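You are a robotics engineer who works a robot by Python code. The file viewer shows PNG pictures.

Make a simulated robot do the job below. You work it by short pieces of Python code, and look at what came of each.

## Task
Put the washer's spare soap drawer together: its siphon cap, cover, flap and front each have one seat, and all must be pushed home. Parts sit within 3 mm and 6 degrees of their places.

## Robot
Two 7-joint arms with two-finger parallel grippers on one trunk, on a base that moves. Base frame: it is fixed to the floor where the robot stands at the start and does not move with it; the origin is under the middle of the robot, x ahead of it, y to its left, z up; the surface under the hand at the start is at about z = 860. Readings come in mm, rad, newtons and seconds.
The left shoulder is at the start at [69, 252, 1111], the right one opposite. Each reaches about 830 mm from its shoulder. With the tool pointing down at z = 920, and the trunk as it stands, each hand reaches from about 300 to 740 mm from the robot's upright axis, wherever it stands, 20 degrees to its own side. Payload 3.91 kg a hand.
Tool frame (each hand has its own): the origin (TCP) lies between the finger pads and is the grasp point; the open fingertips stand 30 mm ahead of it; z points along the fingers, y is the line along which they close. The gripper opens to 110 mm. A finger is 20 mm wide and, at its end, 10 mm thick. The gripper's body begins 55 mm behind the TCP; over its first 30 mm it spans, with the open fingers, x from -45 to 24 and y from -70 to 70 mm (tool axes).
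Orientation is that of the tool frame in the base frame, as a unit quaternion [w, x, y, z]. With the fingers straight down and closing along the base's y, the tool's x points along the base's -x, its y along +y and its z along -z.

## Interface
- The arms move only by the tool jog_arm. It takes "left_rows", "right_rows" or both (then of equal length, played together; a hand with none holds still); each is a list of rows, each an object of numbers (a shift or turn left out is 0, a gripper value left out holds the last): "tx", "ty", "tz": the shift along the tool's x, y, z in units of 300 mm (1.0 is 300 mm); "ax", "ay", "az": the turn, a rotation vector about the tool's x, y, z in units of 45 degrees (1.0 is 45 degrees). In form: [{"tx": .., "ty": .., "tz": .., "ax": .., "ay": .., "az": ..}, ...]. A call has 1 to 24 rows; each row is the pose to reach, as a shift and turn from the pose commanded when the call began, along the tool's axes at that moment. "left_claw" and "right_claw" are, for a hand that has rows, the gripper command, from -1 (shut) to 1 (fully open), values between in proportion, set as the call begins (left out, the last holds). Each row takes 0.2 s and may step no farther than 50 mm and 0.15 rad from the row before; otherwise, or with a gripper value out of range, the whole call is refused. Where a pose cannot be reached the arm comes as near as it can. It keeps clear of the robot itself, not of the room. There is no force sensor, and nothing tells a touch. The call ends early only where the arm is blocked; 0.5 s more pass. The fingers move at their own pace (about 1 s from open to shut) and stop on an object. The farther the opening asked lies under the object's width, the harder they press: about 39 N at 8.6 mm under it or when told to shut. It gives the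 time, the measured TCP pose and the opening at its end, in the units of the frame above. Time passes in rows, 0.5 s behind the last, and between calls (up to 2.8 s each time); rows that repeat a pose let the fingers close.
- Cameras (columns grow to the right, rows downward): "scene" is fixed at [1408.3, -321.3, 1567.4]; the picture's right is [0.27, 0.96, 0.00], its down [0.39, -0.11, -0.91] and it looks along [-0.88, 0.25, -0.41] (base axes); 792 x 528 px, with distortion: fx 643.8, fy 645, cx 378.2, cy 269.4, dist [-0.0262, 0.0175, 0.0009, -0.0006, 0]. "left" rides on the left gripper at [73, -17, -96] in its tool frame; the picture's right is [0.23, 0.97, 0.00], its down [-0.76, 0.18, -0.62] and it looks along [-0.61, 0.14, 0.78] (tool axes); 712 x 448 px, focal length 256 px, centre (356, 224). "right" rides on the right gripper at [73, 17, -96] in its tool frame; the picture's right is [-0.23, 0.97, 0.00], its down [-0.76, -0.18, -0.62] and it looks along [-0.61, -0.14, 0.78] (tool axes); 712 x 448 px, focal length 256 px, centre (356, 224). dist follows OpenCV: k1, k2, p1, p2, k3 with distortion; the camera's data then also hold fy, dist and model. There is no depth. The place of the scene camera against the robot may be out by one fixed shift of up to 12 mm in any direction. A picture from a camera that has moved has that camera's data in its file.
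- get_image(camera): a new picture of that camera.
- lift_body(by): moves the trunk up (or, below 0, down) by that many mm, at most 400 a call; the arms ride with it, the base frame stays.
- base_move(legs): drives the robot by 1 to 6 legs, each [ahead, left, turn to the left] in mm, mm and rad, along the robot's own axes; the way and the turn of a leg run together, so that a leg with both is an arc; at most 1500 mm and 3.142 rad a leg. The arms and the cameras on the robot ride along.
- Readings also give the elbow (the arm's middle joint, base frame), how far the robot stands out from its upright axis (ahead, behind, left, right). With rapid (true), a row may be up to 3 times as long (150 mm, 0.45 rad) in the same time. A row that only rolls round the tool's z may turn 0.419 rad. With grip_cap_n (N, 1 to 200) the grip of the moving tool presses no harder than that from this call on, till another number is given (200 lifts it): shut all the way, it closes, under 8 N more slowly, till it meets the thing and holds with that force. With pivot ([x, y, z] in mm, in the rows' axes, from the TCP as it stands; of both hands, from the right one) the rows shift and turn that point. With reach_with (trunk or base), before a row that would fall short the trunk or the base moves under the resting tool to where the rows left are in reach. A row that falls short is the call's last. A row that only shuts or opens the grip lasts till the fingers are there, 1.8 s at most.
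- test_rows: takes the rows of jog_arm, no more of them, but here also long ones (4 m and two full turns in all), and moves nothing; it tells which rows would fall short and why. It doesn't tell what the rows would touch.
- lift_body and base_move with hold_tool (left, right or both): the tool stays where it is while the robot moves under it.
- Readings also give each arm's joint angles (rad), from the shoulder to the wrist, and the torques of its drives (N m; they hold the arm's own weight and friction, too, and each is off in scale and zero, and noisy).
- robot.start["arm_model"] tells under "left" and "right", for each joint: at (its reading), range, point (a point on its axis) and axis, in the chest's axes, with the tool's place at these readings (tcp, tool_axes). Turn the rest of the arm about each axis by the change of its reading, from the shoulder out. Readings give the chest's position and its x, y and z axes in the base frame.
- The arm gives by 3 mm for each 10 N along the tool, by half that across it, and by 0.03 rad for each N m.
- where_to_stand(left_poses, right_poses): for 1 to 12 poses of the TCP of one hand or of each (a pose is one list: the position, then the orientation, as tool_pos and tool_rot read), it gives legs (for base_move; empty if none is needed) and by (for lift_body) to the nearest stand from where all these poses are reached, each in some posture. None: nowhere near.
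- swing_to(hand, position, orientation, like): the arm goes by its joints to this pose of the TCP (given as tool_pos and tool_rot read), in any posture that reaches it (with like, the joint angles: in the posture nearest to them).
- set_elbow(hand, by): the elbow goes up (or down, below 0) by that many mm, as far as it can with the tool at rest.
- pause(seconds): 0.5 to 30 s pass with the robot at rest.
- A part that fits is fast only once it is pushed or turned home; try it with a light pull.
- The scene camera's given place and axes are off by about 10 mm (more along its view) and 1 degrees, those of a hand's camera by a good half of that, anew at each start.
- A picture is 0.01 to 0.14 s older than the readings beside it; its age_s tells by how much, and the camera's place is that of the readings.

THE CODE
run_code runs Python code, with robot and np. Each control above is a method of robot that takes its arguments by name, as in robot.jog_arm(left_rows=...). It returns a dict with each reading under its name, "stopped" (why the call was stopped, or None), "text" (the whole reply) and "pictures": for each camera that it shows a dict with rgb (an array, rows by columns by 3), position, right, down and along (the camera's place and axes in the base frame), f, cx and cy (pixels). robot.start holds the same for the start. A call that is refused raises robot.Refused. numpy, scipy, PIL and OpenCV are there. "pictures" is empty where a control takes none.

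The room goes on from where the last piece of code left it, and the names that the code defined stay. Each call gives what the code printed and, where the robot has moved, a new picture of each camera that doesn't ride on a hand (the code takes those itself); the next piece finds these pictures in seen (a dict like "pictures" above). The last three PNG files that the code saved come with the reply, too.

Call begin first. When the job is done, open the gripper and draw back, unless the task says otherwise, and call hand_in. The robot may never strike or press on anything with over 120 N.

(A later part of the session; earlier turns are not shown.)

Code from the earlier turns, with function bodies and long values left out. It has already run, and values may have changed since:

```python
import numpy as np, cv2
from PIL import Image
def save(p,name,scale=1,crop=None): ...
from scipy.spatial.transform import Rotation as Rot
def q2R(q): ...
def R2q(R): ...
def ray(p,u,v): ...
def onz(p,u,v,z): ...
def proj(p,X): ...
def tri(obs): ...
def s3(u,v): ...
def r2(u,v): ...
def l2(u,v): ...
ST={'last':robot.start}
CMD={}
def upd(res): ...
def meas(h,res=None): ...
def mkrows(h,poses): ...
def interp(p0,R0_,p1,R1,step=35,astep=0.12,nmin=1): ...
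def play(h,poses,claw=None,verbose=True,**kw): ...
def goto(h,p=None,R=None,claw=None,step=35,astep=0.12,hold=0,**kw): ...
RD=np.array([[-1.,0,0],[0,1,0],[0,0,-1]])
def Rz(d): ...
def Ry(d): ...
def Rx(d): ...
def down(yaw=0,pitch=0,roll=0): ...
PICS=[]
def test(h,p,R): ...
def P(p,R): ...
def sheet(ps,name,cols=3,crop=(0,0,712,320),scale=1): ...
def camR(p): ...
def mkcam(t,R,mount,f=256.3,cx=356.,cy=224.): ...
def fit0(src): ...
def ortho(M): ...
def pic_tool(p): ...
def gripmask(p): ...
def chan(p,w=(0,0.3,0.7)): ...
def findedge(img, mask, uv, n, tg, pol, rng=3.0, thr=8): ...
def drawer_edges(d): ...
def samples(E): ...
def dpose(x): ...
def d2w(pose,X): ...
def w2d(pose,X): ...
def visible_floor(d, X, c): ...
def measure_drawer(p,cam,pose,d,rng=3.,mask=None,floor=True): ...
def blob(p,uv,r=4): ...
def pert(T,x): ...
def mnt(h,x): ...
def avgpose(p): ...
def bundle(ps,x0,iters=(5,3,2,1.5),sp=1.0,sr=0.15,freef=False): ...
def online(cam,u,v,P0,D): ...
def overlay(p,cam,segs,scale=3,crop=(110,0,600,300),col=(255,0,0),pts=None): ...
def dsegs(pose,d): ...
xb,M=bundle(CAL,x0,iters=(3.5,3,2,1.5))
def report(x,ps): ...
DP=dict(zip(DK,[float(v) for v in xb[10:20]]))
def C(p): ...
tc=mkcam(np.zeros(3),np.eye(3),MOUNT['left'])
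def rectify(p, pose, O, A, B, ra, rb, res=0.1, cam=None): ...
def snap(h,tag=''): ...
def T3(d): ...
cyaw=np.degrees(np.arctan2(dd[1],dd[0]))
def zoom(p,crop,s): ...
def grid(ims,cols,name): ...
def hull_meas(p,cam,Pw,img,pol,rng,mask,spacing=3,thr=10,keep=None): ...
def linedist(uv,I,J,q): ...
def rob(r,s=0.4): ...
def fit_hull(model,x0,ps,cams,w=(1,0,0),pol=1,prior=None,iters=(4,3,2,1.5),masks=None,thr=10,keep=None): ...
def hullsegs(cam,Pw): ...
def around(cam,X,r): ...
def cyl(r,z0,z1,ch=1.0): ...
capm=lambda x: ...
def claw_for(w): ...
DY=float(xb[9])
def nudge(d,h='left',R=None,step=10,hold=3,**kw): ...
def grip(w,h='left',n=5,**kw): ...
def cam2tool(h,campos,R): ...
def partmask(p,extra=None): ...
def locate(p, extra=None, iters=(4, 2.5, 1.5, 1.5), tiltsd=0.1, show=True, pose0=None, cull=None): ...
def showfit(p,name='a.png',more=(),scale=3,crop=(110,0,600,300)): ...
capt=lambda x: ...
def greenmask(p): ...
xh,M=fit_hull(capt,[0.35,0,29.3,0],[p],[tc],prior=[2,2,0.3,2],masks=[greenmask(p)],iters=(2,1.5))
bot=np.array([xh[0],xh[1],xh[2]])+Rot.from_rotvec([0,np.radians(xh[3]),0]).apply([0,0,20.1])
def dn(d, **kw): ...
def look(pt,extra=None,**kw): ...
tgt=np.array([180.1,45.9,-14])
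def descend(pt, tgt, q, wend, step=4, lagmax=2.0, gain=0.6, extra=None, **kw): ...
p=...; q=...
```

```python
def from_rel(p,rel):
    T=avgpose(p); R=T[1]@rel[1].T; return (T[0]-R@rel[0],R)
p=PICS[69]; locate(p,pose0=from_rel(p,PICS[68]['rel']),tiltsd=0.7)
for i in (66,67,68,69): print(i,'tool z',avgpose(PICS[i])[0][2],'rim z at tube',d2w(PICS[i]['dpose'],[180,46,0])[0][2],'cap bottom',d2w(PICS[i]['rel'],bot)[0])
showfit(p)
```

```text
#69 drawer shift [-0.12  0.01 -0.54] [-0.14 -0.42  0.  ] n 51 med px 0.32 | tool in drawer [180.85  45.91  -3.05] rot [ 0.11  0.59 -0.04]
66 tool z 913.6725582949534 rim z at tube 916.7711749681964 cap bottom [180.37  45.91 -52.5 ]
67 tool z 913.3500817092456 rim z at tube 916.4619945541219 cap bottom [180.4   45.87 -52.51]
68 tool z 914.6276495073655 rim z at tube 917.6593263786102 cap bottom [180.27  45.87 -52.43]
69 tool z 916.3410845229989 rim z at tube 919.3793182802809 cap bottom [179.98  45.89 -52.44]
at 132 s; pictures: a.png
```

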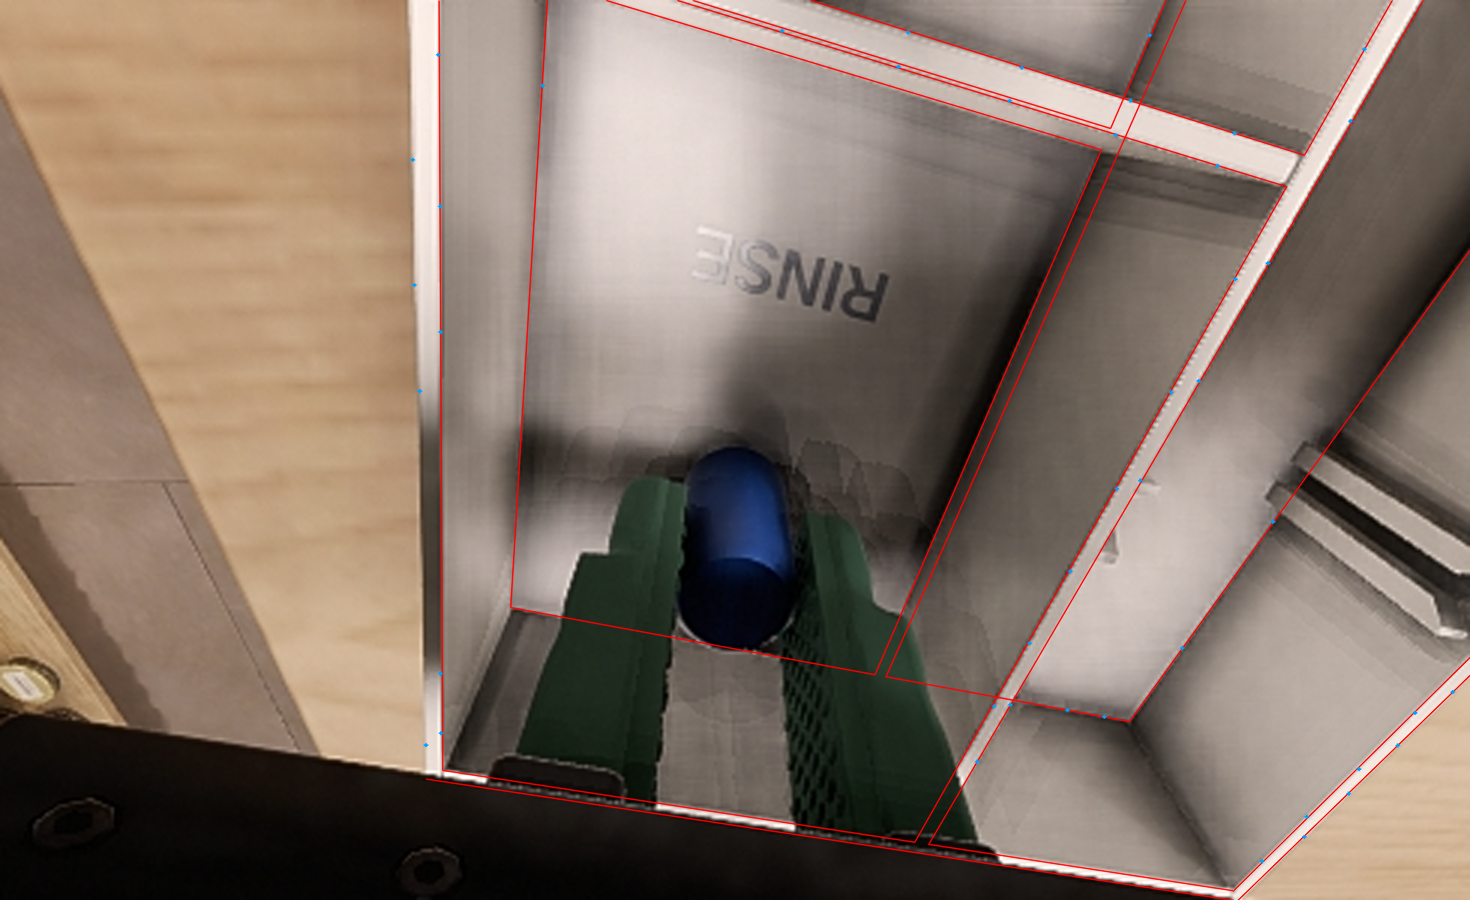

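```python
dn([0,0,-7],verbose=False,step=1.5,hold=2)
dn([0,0,2],verbose=False,step=1.5,hold=2)
grip(32,n=4)
dn([0,0,60],step=12,hold=0)
goto('left',[610,-285,1010],down(DY),claw=claw_for(60),hold=3)
p=snap('left'); DPOSE_=locate(p)
capd=lambda x: d2w(p['dpose'],cyl(10.41,0,40.2)+x[:3])
xk,M=fit_hull(capd,[180.1,45.9,-52.5],[p],[C(p)],prior=[0.5,0.5,5],iters=(3,2,1.5))
showfit(p,more=hullsegs(C(p),capd(xk)))
```

```text
left at [ 635.2 -299.2  910.6] err [-0.13 -0.71 -1.51] rot err deg [ 0.24  0.08 -0.08] grip 31.6
left at [ 634.4 -298.5  972.7] err [-0.93 -0.01  0.59] rot err deg [ 0.24  0.08 -0.08] grip 31.6
left at [ 609.7 -285.3 1011. ] err [-0.3 -0.3  1. ] rot err deg [ 0.24  0.08 -0.08] grip 59.6
#70 drawer shift [-0.76 -0.6   0.1 ] [ 0.04  0.09 -0.04] n 103 med px 0.13 | tool in drawer [153.26  50.44  94.7 ] rot [ 0.16  0.06 -0.01]
fit [180.25  46.   -52.35] per view rms [0.15]
at 138 s; pictures: scene, a.png
```

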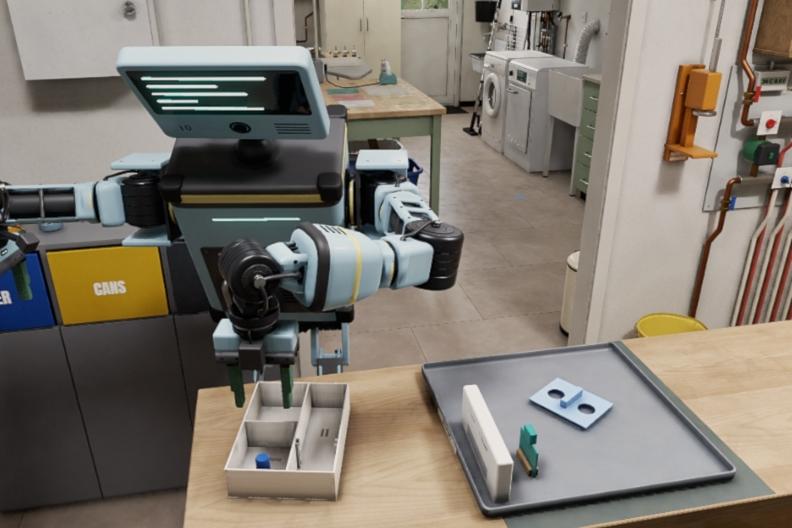

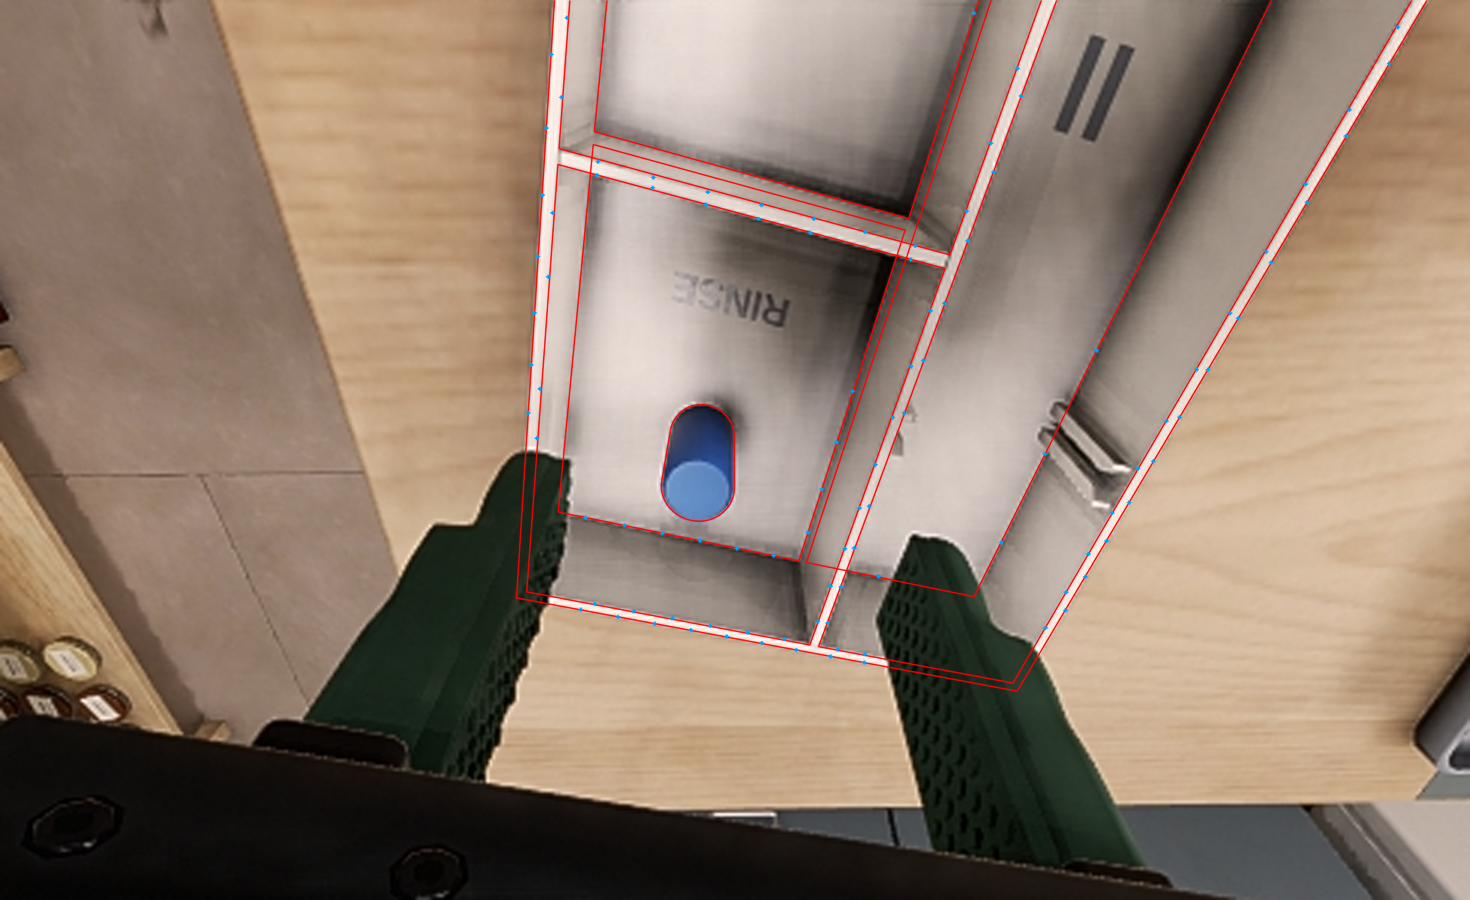

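```python
DPOSE=dpose(np.r_[xb[6:9]+[-0.5,-0.4,0],xb[9]])
goto('left',[600,-200,1040],down(-40))
goto('left',[606,150,1040],down(cyaw-90))
goto('left',[605.9,239,960],down(cyaw-90),hold=3,claw=claw_for(40))
p=snap('left'); c=C(p)
def box(x0,x1,y0,y1,z0,z1): return np.array([[x,y,z] for x in (x0,x1) for y in (y0,y1) for z in (z0,z1)],float)
def covm(x): return box(-x[4]/2,x[4]/2,-x[5]/2,x[5]/2,-x[6],0)@Rz(x[3]).T+x[:3]
ps=[PICS[i] for i in (35,37,38,34,30)]+[p]; cams=[C(q_) for q_ in ps]
xv,M=fit_hull(covm,[605.9,239,876.1,cyaw,112.5,91.5,2.5],ps,cams,w=(-0.6,0,1),pol=-1,iters=(3,2,1.5),thr=6,prior=[5,5,5,5,5,5,1])
Image.fromarray(overlay(p,c,hullsegs(c,covm(xv)),3,pts=M[-1][2])).save('a.png')
COV=(xv[:3],Rz(xv[3]))
grid([rectify(q_,COV,(0,0,h),(1,0,0),(0,1,0),(-20,20),(-40,40),0.2) for h in (14,16,18) for q_ in ps[:4]+[p]],5,'b.png')
```

```text
left at [ 599.7 -199.7 1041.2] err [-0.3  0.3  1.2] rot err deg [ 0.    0.   -0.24] grip 59.6
left at [ 602.5  151.5 1042. ] err [-3.5  1.5  2. ] rot err deg [-0.2   0.12 -0.21] grip 59.6
left at [604.9 236.9 960.6] err [-1.  -2.1  0.6] rot err deg [ 0.16  0.04 -0.3 ] grip 40.0
fit [607.12 239.34 874.42  28.03 114.09  92.75  -0.76] per view rms [0.26, 0.4, 0.39, 0.32, 1.21, 0.21]
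at 143 s; pictures: scene, a.png, b.png
```

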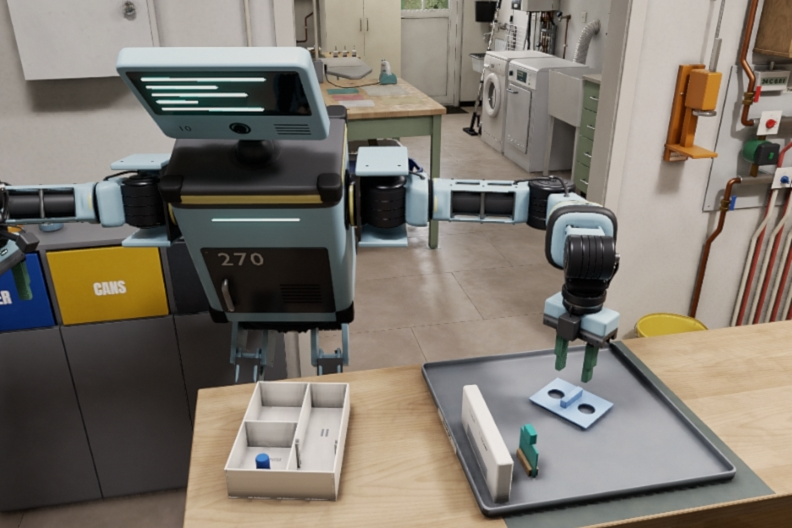

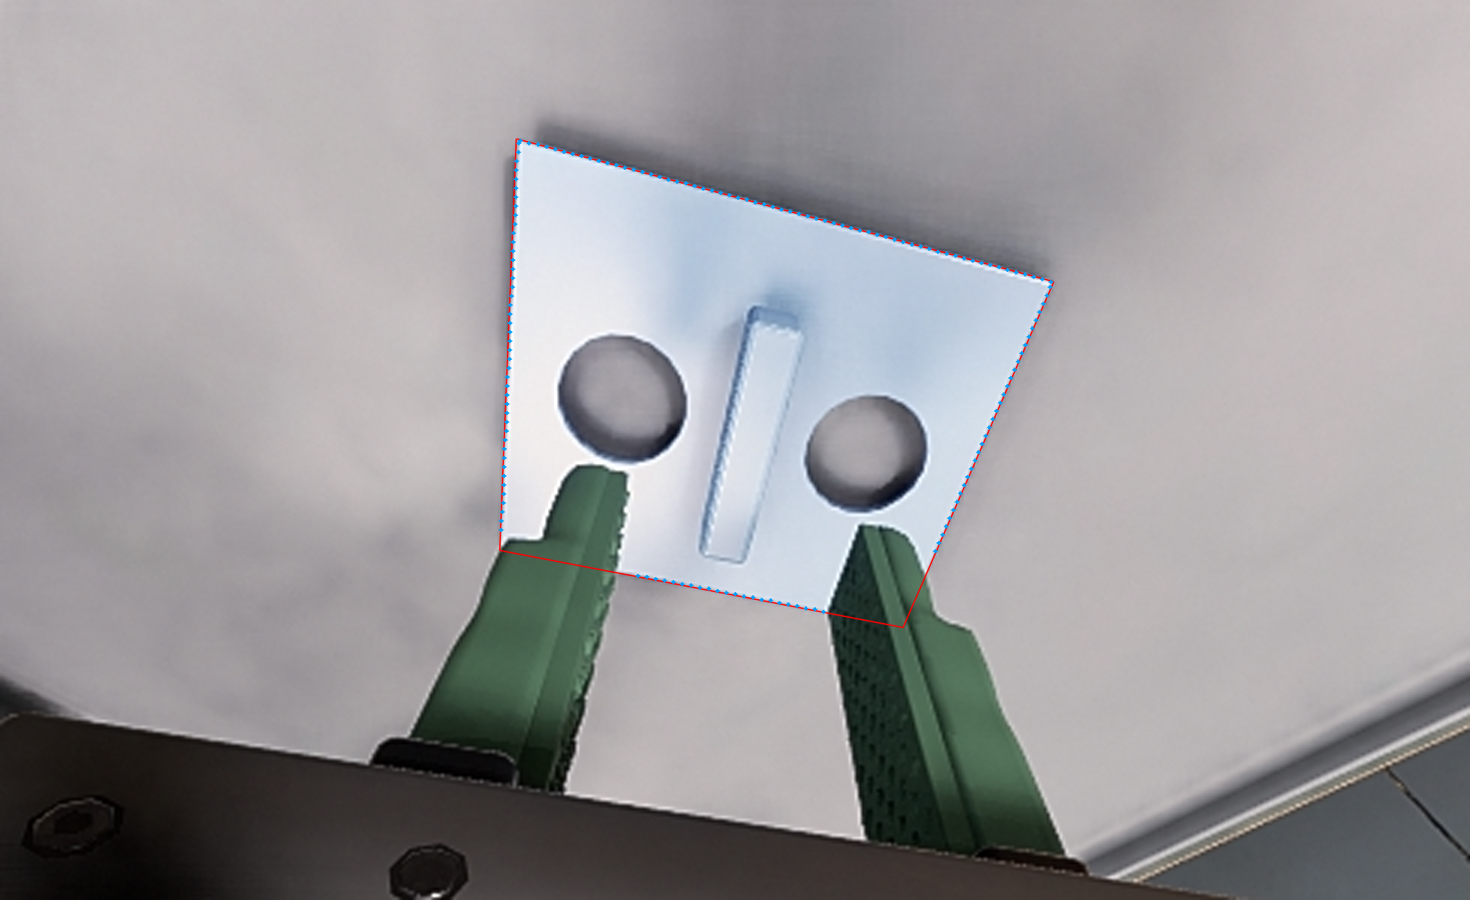

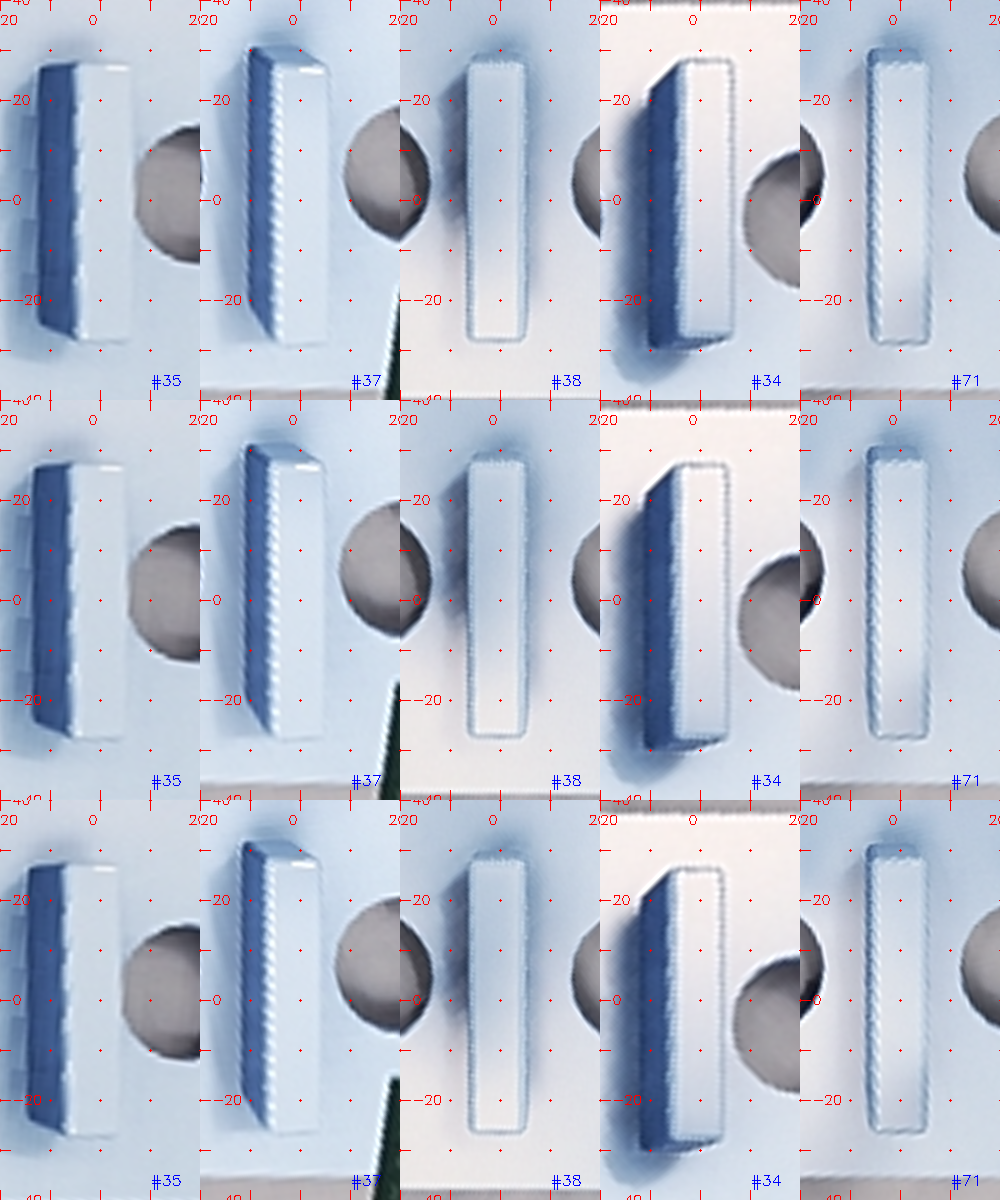

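```python
CL,CW=113.3,92.2
def covt(x):  # cover in tool frame: centre of the top face, turn about z, tilts
    return box(-CW/2,CW/2,-CL/2,CL/2,0,0.01)@Rot.from_euler('zxy',x[3:6],degrees=True).as_matrix().T+x[:3]
def cov_in_tool(p,x0=None,prior=(5,5,2,3,0.3,0.3),iters=(4,3,2,1.5)):
    T=avgpose(p)
    if x0 is None: x0=np.r_[T[1].T@(np.r_[xv[:2],875.2]-T[0]),0,0,0]
    x,M=fit_hull(covt,x0,[p],[tc],w=(-0.6,0,1),pol=-1,iters=iters,thr=6,prior=prior); p['M']=M[0]
    return x
x=cov_in_tool(p)
T=avgpose(p); d=T[1]@np.r_[x[:2],x[2]-50]; nudge(d,verbose=False)
p=snap('left'); x=cov_in_tool(p)
T=avgpose(p); d=T[1]@np.r_[x[:2],x[2]-33]; nudge(d,step=5)
p=snap('left'); x=cov_in_tool(p)
Image.fromarray(overlay(p,tc,hullsegs(tc,covt(x)),3,pts=p['M'][2])).save('a.png')
```

```text
fit [ 1.13  2.75 84.62 -0.25 -0.02 -0.23] per view rms [0.13]
fit [-1.06 -2.   51.38 -0.17 -0.   -0.36] per view rms [0.14]
left at [606.2 241.5 907.6] err [-0.24  1.89  0.59] rot err deg [ 0.22  0.14 -0.3 ] grip 40.0
fit [-1.02 -0.45 32.11 -0.25 -0.02 -0.38] per view rms [0.18]
at 146 s; pictures: scene, a.png
```

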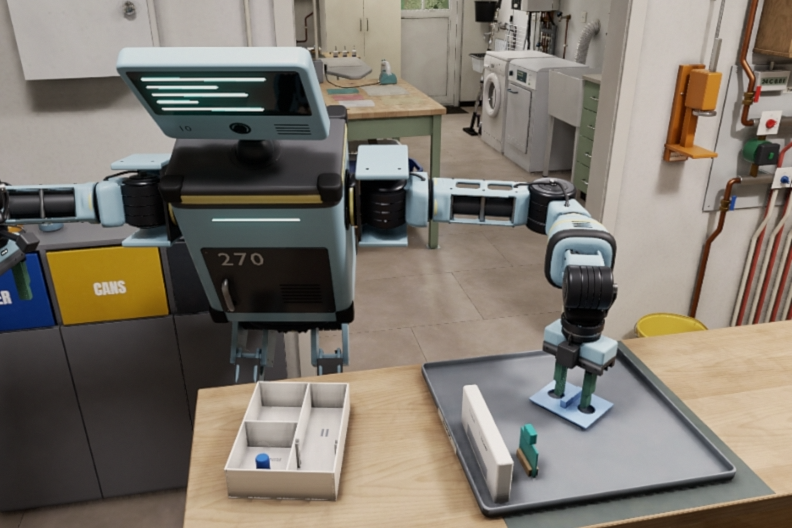

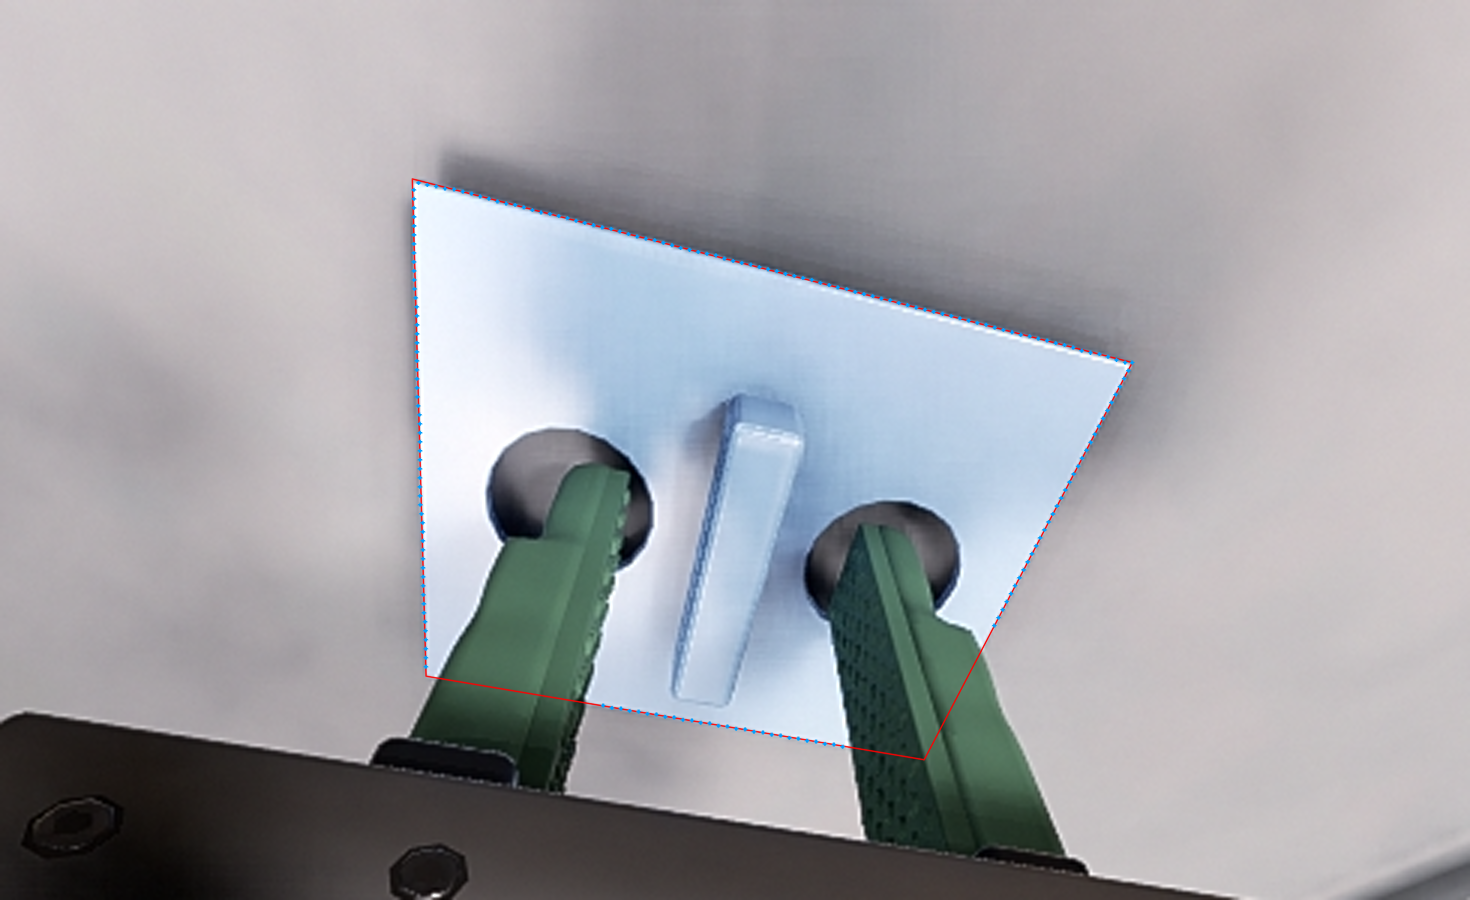

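```python
T=avgpose(p); nudge(T[1]@np.array([-0.8,-0.3,-0.8]),verbose=False)
grip(20,n=3)
p=snap('left'); x=cov_in_tool(p,x)
grip(0,n=5,grip_cap_n=35)
p=snap('left'); x=cov_in_tool(p,x)
nudge([0,0,40],step=10)
p=snap('left'); xcov=cov_in_tool(p,x,prior=(5,5,3,3,2,2))
Image.fromarray(overlay(p,tc,hullsegs(tc,covt(xcov)),3,pts=p['M'][2])).save('a.png')
```

```text
left at [606.2 241.6 907.7] err [-0.35  2.84 -0.1 ] rot err deg [ 0.22  0.14 -0.3 ] grip 19.9
fit [-1.12 -0.47 32.22 -0.18  0.03 -0.4 ] per view rms [0.18]
left at [606.2 241.6 907.8] err [-0.35  2.84 -0.  ] rot err deg [ 0.16  0.04 -0.3 ] grip 10.6
fit [-1.13  0.05 32.23 -0.05  0.09 -0.35] per view rms [0.18]
left at [606.9 239.8 948.6] err [0.35 1.04 0.8 ] rot err deg [ 0.22  0.14 -0.3 ] grip 10.6
fit [-1.02  0.11 32.27 -0.06  0.23 -0.4 ] per view rms [0.29]
at 152 s; pictures: scene, a.png
```

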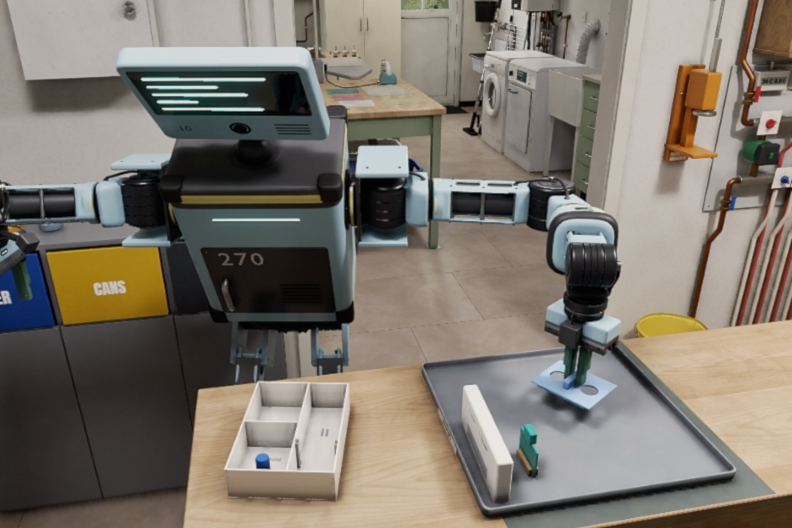

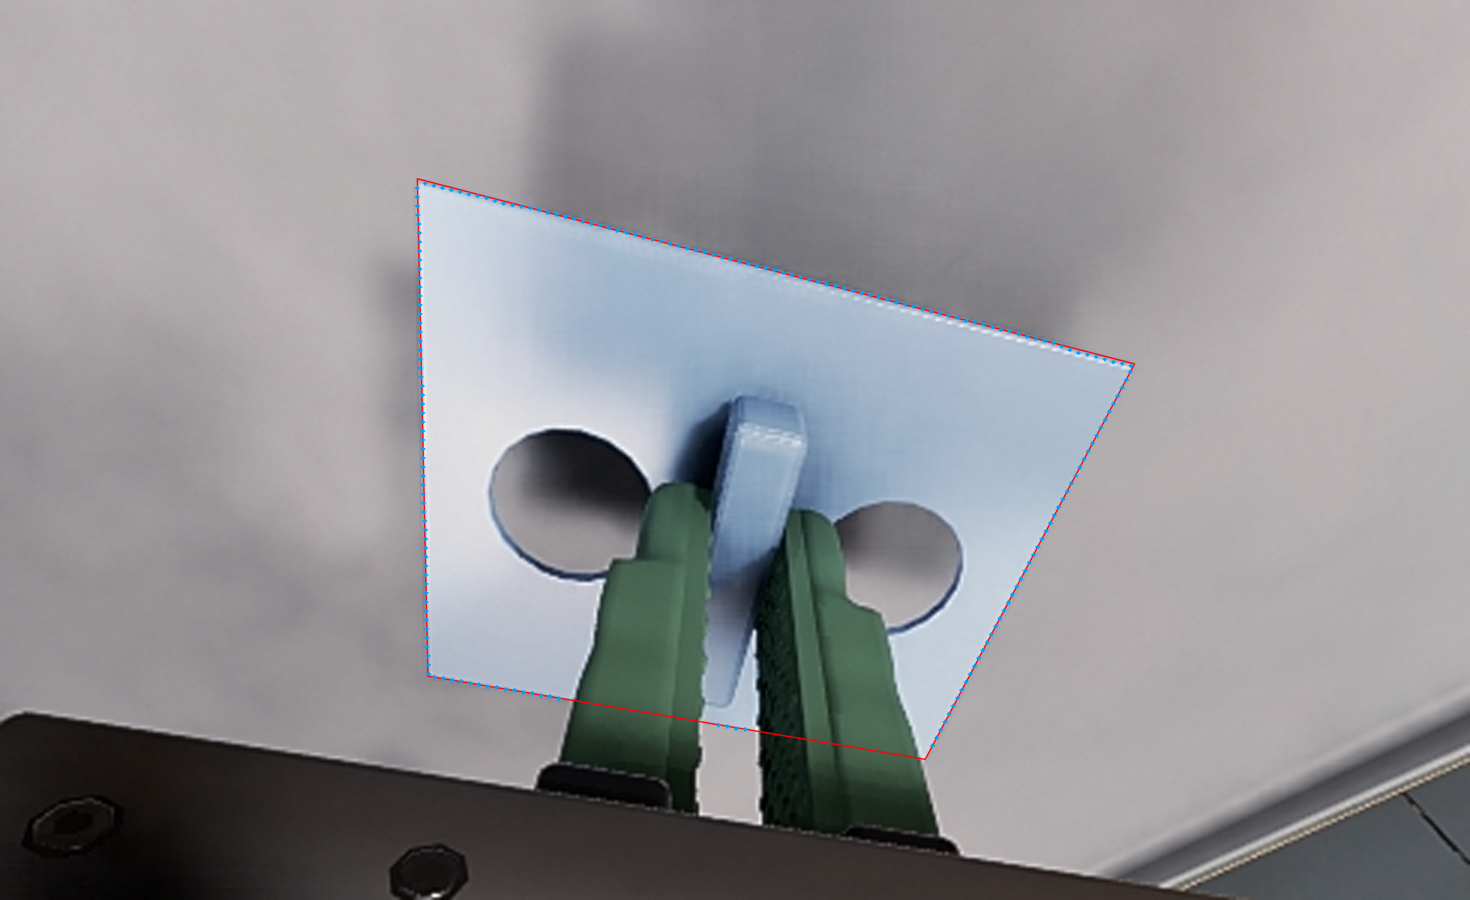

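```python
goto('left',[606,239,1050],down(cyaw-90))
ctr=np.array([(DP['du']-1.3+DP['L']-0.1)/2,(0.1+DP['dv']+1.3)/2,0]); print(ctr)
cw=d2w(DPOSE,ctr)[0]
goto('left',[cw[0],cw[1],1050],down(DY-90))
goto('left',[cw[0],cw[1],980],down(DY-90),hold=3,step=15)
def covmask(x): return [proj(tc,covt(x)),proj(tc,covt(x)+[0,0,9])]
def covrep(p,x):
    R=p['rel'][1]@Rot.from_euler('zxy',x[3:6],degrees=True).as_matrix()@(Rz(-90)@RD).T
    e=Rot.from_matrix(R).as_rotvec(degrees=True); print('   cover centre',d2w(p['rel'],x[:3])[0],'rot',e); return e
p,q=look(xcov[:3],covmask(xcov)); e=covrep(p,xcov)
x=cov_in_tool(p,xcov,prior=(5,5,3,3,2,2),iters=(2,1.5))
showfit(p)
```

```text
left at [ 608.5  238.2 1053.8] err [ 2.5 -0.8  3.8] rot err deg [ 0.22  0.14 -0.3 ] grip 10.6
[163.6   45.96   0.  ]
left at [ 620.8 -294.2 1046.9] err [ 1.76 -0.56 -3.1 ] rot err deg [-0.09 -0.07  0.1 ] grip 10.6
left at [ 618.  -294.8  979. ] err [-1.04 -1.16 -1.  ] rot err deg [-0.09 -0.07  0.1 ] grip 10.6
#77 drawer shift [-0.27  0.11 -0.26] [-0.02  0.01  0.16] n 68 med px 0.11 | tool in drawer [163.88  44.32  62.64] rot [  0.07  -0.04 -90.08]
   point in drawer [164.04  43.28  30.38] | read - cmd (drawer axes) [ 0.08 -1.44 -1.35] torques [18.92, -0.43, 8.49, 0.36, -0.16, -0.22, -0.04]
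   cover centre [164.04  43.28  30.38] rot [-0.44  0.16 -0.02]
fit [-1.08  0.43 32.49  0.18  0.51 -0.75] per view rms [0.36]
at 159 s; pictures: scene, a.png
```

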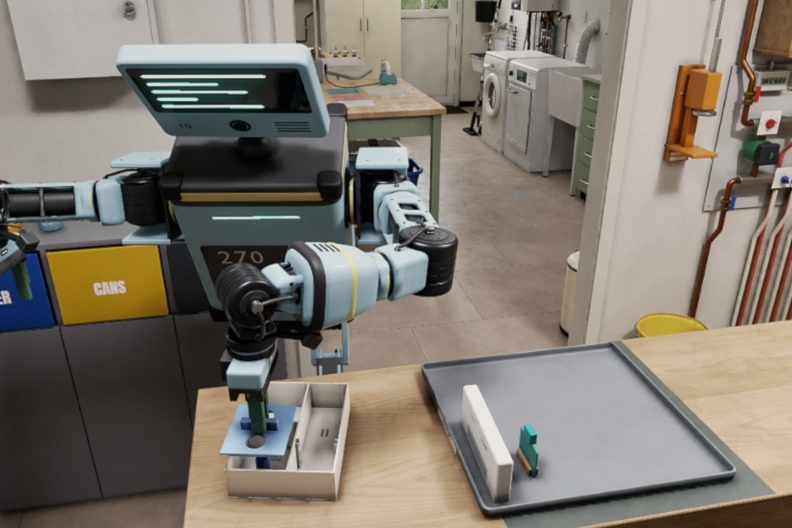

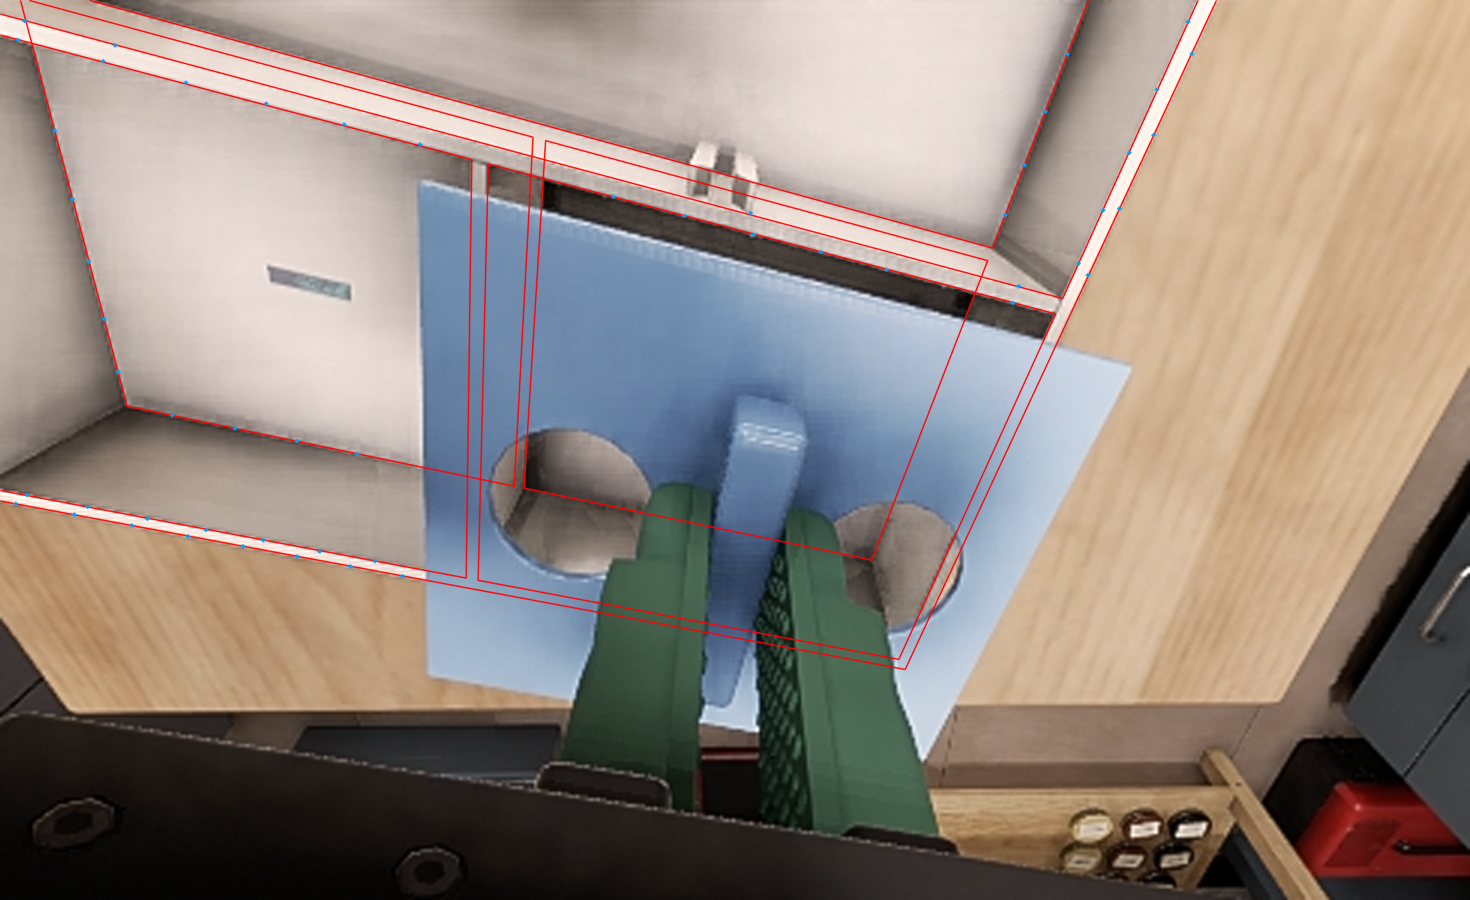

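```python
cpt=np.array([-1.2,0.1,32.25]); ex=covmask(xcov)
tgt=np.array([163.6,45.95,12.5])
q=d2w(p['rel'],cpt)[0]
dn((tgt-q)*[0.8,0.8,1],verbose=False,step=5); p,q=look(cpt,ex); covrep(p,xcov)
for i in range(3):
    if np.abs(tgt-q)[:2].max()<0.5: break
    dn((tgt-q)*[0.6,0.6,0.5],verbose=False); p,q=look(cpt,ex); covrep(p,xcov)
showfit(p)
```

```text
#78 drawer shift [ 0.64 -0.88  0.69] [-0.04  0.03  0.13] n 65 med px 0.10 | tool in drawer [164.02  48.46  46.25] rot [ -0.03  -0.08 -90.04]
   point in drawer [164.1   47.21  14.01] | read - cmd (drawer axes) [ 1.72 -0.25  1.1 ] torques [19.39, -1.73, 8.36, 0.08, -0.21, -0.2, -0.07]
   cover centre [164.12  47.39  13.99] rot [-0.47  0.26  0.03]
#79 drawer shift [-0.27 -0.15 -0.13] [-0.02  0.02  0.17] n 63 med px 0.10 | tool in drawer [163.05  47.3   45.05] rot [ -0.03  -0.05 -90.08]
   point in drawer [163.13  46.08  12.8 ] | read - cmd (drawer axes) [-0.02 -0.23 -0.17] torques [19.35, -1.01, 8.27, 0.08, -0.14, -0.2, -0.03]
   cover centre [163.15  46.26  12.79] rot [-0.45  0.26 -0.01]
at 161 s; pictures: scene, a.png
```

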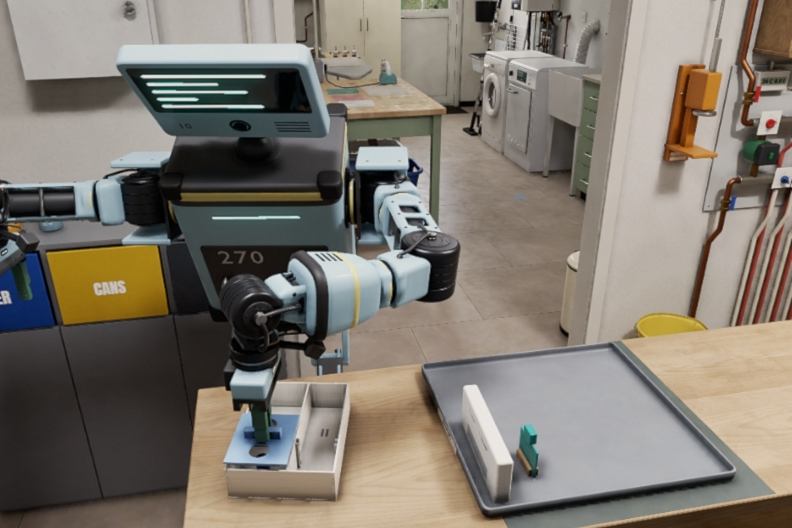

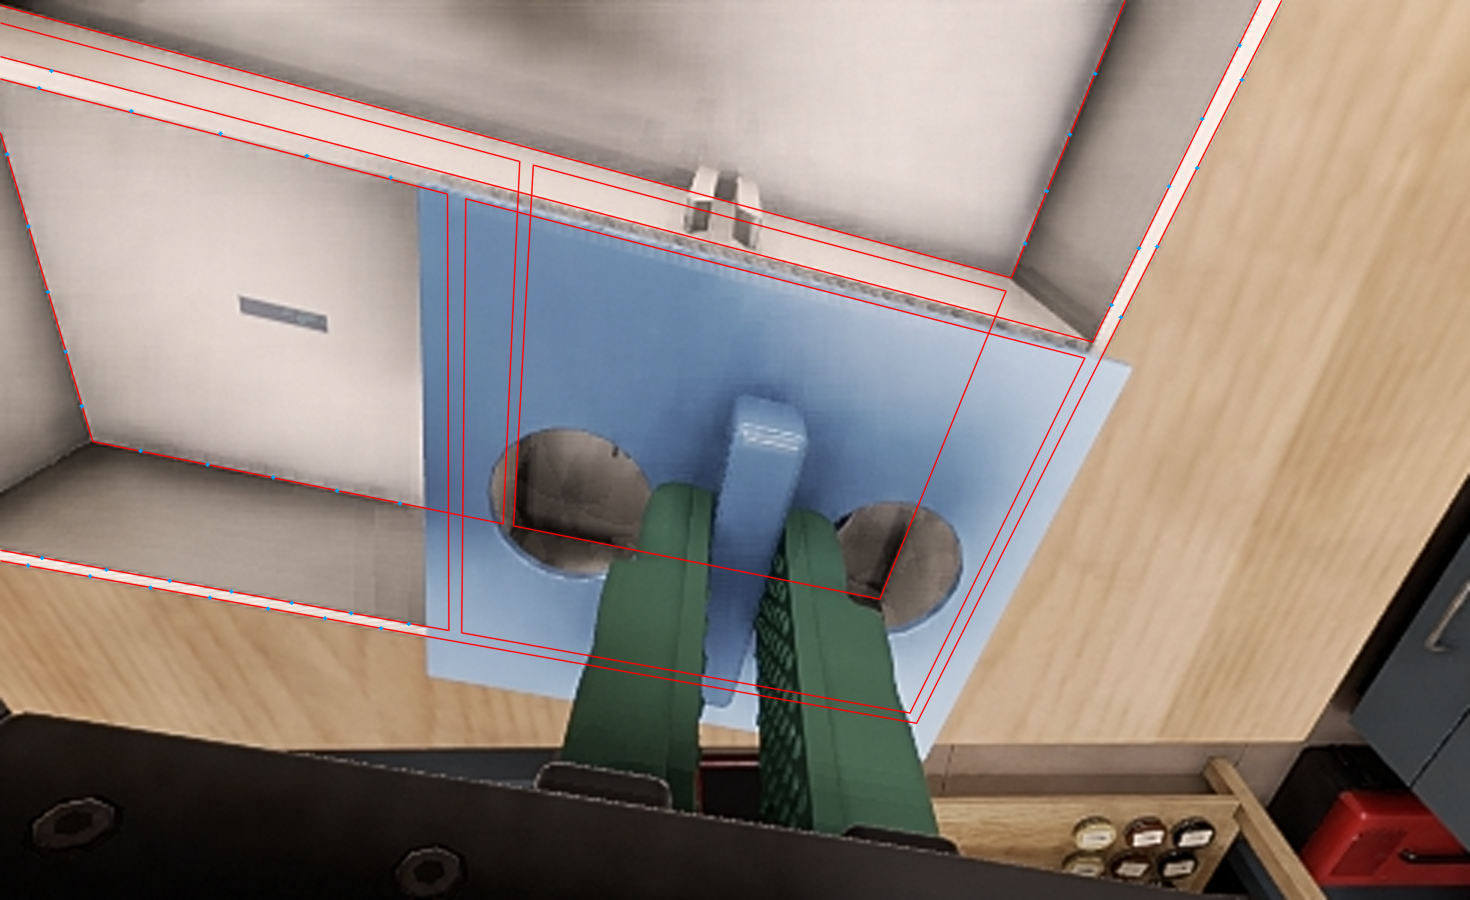

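```python
p,q=descend(cpt,tgt,q,1.0,step=2.5,lagmax=2.0,gain=0.4,extra=ex); covrep(p,xcov)
x=cov_in_tool(p,xcov,prior=(5,5,3,3,2,2),iters=(2,1.5))
showfit(p)
```

```text
#80 drawer shift [-0.04  0.09  0.32] [-0.04  0.03  0.18] n 63 med px 0.08 | tool in drawer [163.15  47.28  42.23] rot [ -0.07  -0.06 -90.08]
   point in drawer [163.21  46.05   9.98] | read - cmd (drawer axes) [ 0.03  0.13 -0.04] torques [19.43, -1.28, 8.54, 0.49, -0.19, -0.15, -0.02]
   lag -0.32
#81 drawer shift [-0.74 -0.66  0.32] [-0.04  0.02  0.23] n 61 med px 0.08 | tool in drawer [163.06  47.08  40.  ] rot [ -0.04  -0.07 -90.15]
   point in drawer [163.13  45.84   7.75] | read - cmd (drawer axes) [-0.62 -0.93  0.23] torques [19.18, -0.58, 8.7, 0.27, -0.17, -0.2, -0.03]
   lag -0.06
#82 drawer shift [-0.37 -0.33 -0.04] [-0.03 -0.01  0.25] n 58 med px 0.14 | tool in drawer [164.01  46.33  36.61] rot [  0.03  -0.01 -90.14]
   point in drawer [164.12  45.13   4.36] | read - cmd (drawer axes) [ 0.4  -1.28 -0.99] torques [19.02, -0.98, 8.41, 0.83, -0.18, -0.07, -0.05]
   lag -0.94
#83 drawer shift [-0.41  0.36  0.55] [-0.03 -0.    0.07] n 58 med px 0.12 | tool in drawer [163.59  46.82  35.22] rot [ -0.03   0.26 -90.07]
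   point in drawer [163.67  45.76   2.97] | read - cmd (drawer axes) [-0.17 -0.64  0.7 ] torques [18.38, -1.08, 8.03, 0.63, -0.1, -0.04, -0.06]
   lag 0.16
#84 drawer shift [-0.45  0.38  0.59] [-0.02 -0.01  0.07] n 58 med px 0.12 | tool in drawer [163.59  46.81  35.2 ] rot [ -0.02   0.25 -90.07]
   point in drawer [163.68  45.75   2.94] | read - cmd (drawer axes) [-0.18 -0.73  2.67] torques [16.06, -0.75, 6.33, 0.79, -0.02, -0.02, -0.02]
   lag 2.10
   cover centre [163.69  45.93   2.92] rot [-0.15  0.25 -0.  ]
fit [-0.72  0.35 32.19  0.14  0.67 -0.57] per view rms [0.59]
at 165 s; pictures: scene, a.png
```

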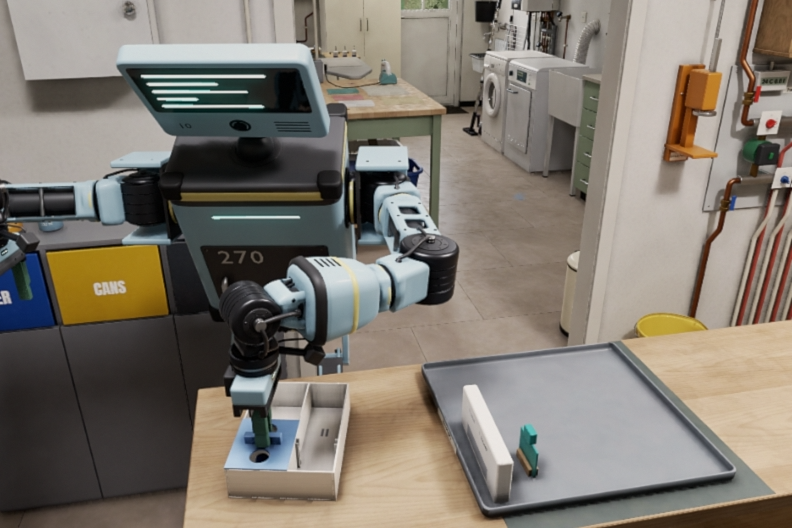

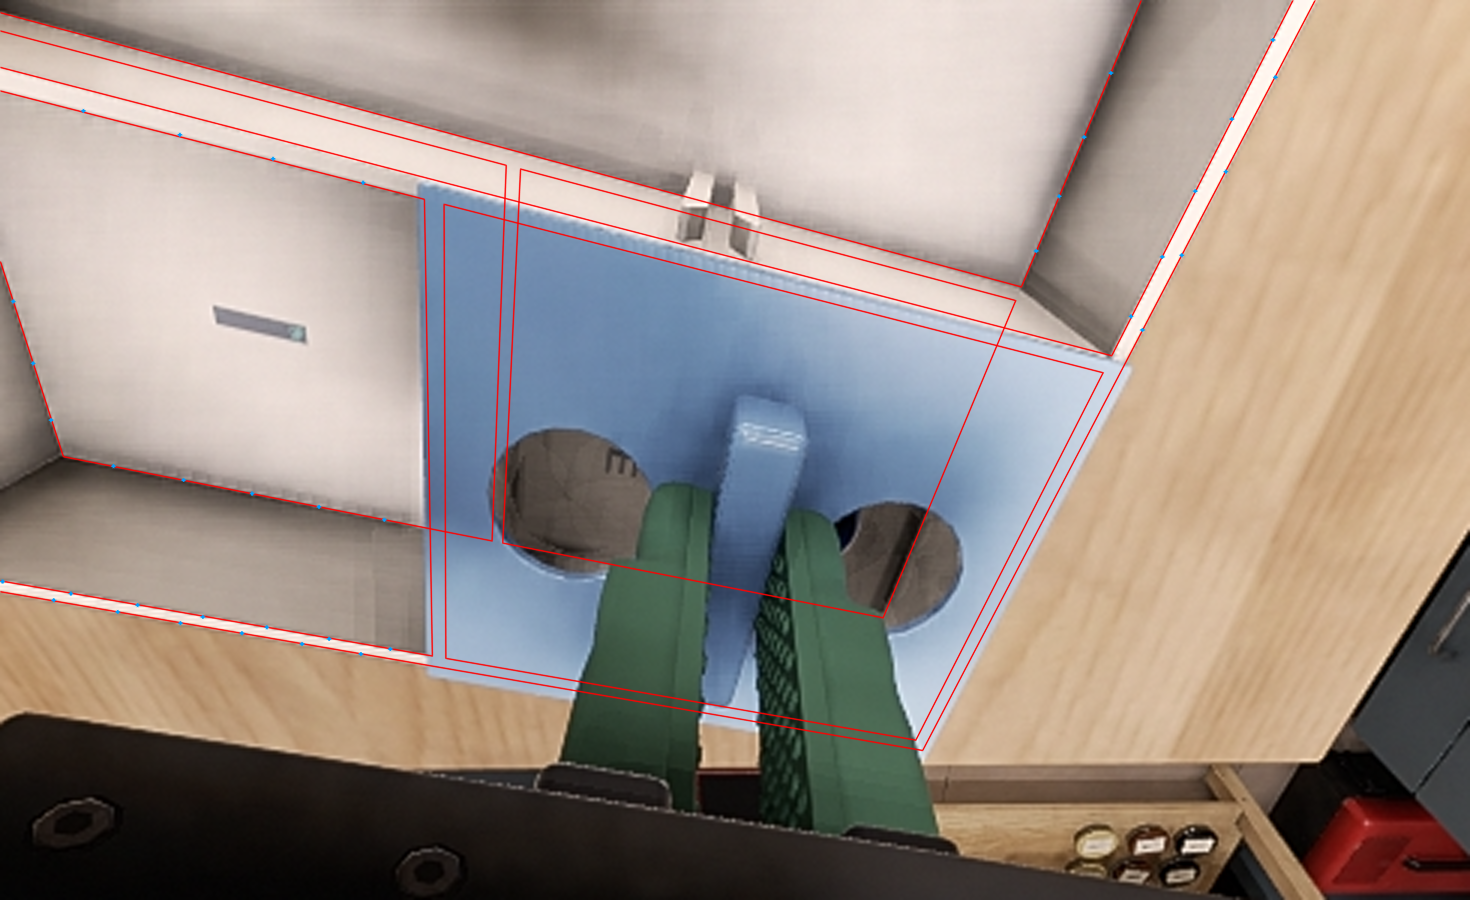

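```python
for i in range(4):
    res=dn([0,0,-2],verbose=False,step=1,hold=3); p,q=look(cpt,ex)
    if res['stopped']: break
x=cov_in_tool(p,xcov,prior=(5,5,3,3,2,2),iters=(2,1.5))
def pulltest(pt,ex,p,back,n=3,st=1.5,**kw):
    dn([0,0,back],verbose=False,step=2,hold=3)
    for i in range(n+1):
        if i: dn([0,0,st],verbose=False,step=1,hold=3)
        prev=p; p=snap('left'); locate(p,ex,pose0=from_rel(p,prev['rel']),tiltsd=0.7,iters=(3,2,1.5,1.5),show=False,**kw)
        q=d2w(p['rel'],pt)[0]
        print('#%d tool z %.1f cmd z %.1f point in drawer'%(p['id'],avgpose(p)[0][2],CMD['left'][0][2]),q,'rim z there %.1f'%d2w(p['dpose'],[q[0],q[1],0])[0][2],'drawer tilt',Rot.from_matrix(DPOSE[1].T@p['dpose'][1]).as_rotvec(degrees=True),ST['last']['left_joint torques'][:3])
    return p,q
p,q=pulltest(cpt,ex,p,10)
showfit(p)
```

```text
#85 drawer shift [-0.38  0.35  0.48] [-0.03 -0.01  0.06] n 58 med px 0.12 | tool in drawer [163.53  46.85  35.26] rot [  0.04   0.22 -90.06]
   point in drawer [163.65  45.77   3.  ] | read - cmd (drawer axes) [-0.17 -0.71  4.64] torques [15.09, -0.57, 5.58, 0.13, -0.16, -0.25, -0.07]
#86 drawer shift [-0.41  0.41  0.56] [-0.03 -0.    0.08] n 58 med px 0.13 | tool in drawer [163.54  46.8   35.21] rot [  0.06   0.21 -90.08]
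   point in drawer [163.67  45.72   2.95] | read - cmd (drawer axes) [-0.2  -0.68  6.65] torques [12.66, -0.5, 3.91, 0.57, -0.13, -0.1, -0.05]
#87 drawer shift [-0.52 -0.3   0.07] [-0.03 -0.02  0.08] n 58 med px 0.12 | tool in drawer [163.3   46.89  35.4 ] rot [  0.3    0.19 -90.01]
   point in drawer [163.56  45.8    3.15] | read - cmd (drawer axes) [-0.34 -1.31  8.38] torques [10.2, -1.68, 3.03, 1.04, 0.29, 0.0, -0.05]
#88 drawer shift [-0.64 -0.37  0.11] [-0.03 -0.02  0.03] n 59 med px 0.12 | tool in drawer [163.36  46.99  35.38] rot [  0.32   0.18 -89.97]
   point in drawer [163.64  45.89   3.13] | read - cmd (drawer axes) [-0.4  -1.36 10.4 ] torques [9.48, -1.54, 2.58, 1.02, 0.31, 0.03, -0.05]
fit [-0.72  0.35 32.21  0.18  0.94 -0.5 ] per view rms [0.6]
#89 tool z 951.0 cmd z 951.4 point in drawer [163.81  45.59   2.72] rim z there 916.1 drawer tilt [-0.07 -0.17  0.24] [18.71, -1.03, 8.49]
#90 tool z 951.6 cmd z 952.9 point in drawer [163.78  45.63   2.76] rim z there 916.5 drawer tilt [-0.06 -0.13  0.14] [19.69, -1.72, 9.01]
#91 tool z 953.0 cmd z 954.4 point in drawer [163.75  45.59   2.78] rim z there 918.0 drawer tilt [-0.37  0.11  0.17] [20.31, -1.63, 9.18]
#92 tool z 954.8 cmd z 955.9 point in drawer [163.73  45.63   2.81] rim z there 919.7 drawer tilt [-0.39  0.04  0.15] [20.04, -0.98, 9.15]
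at 175 s; pictures: scene, a.png
```

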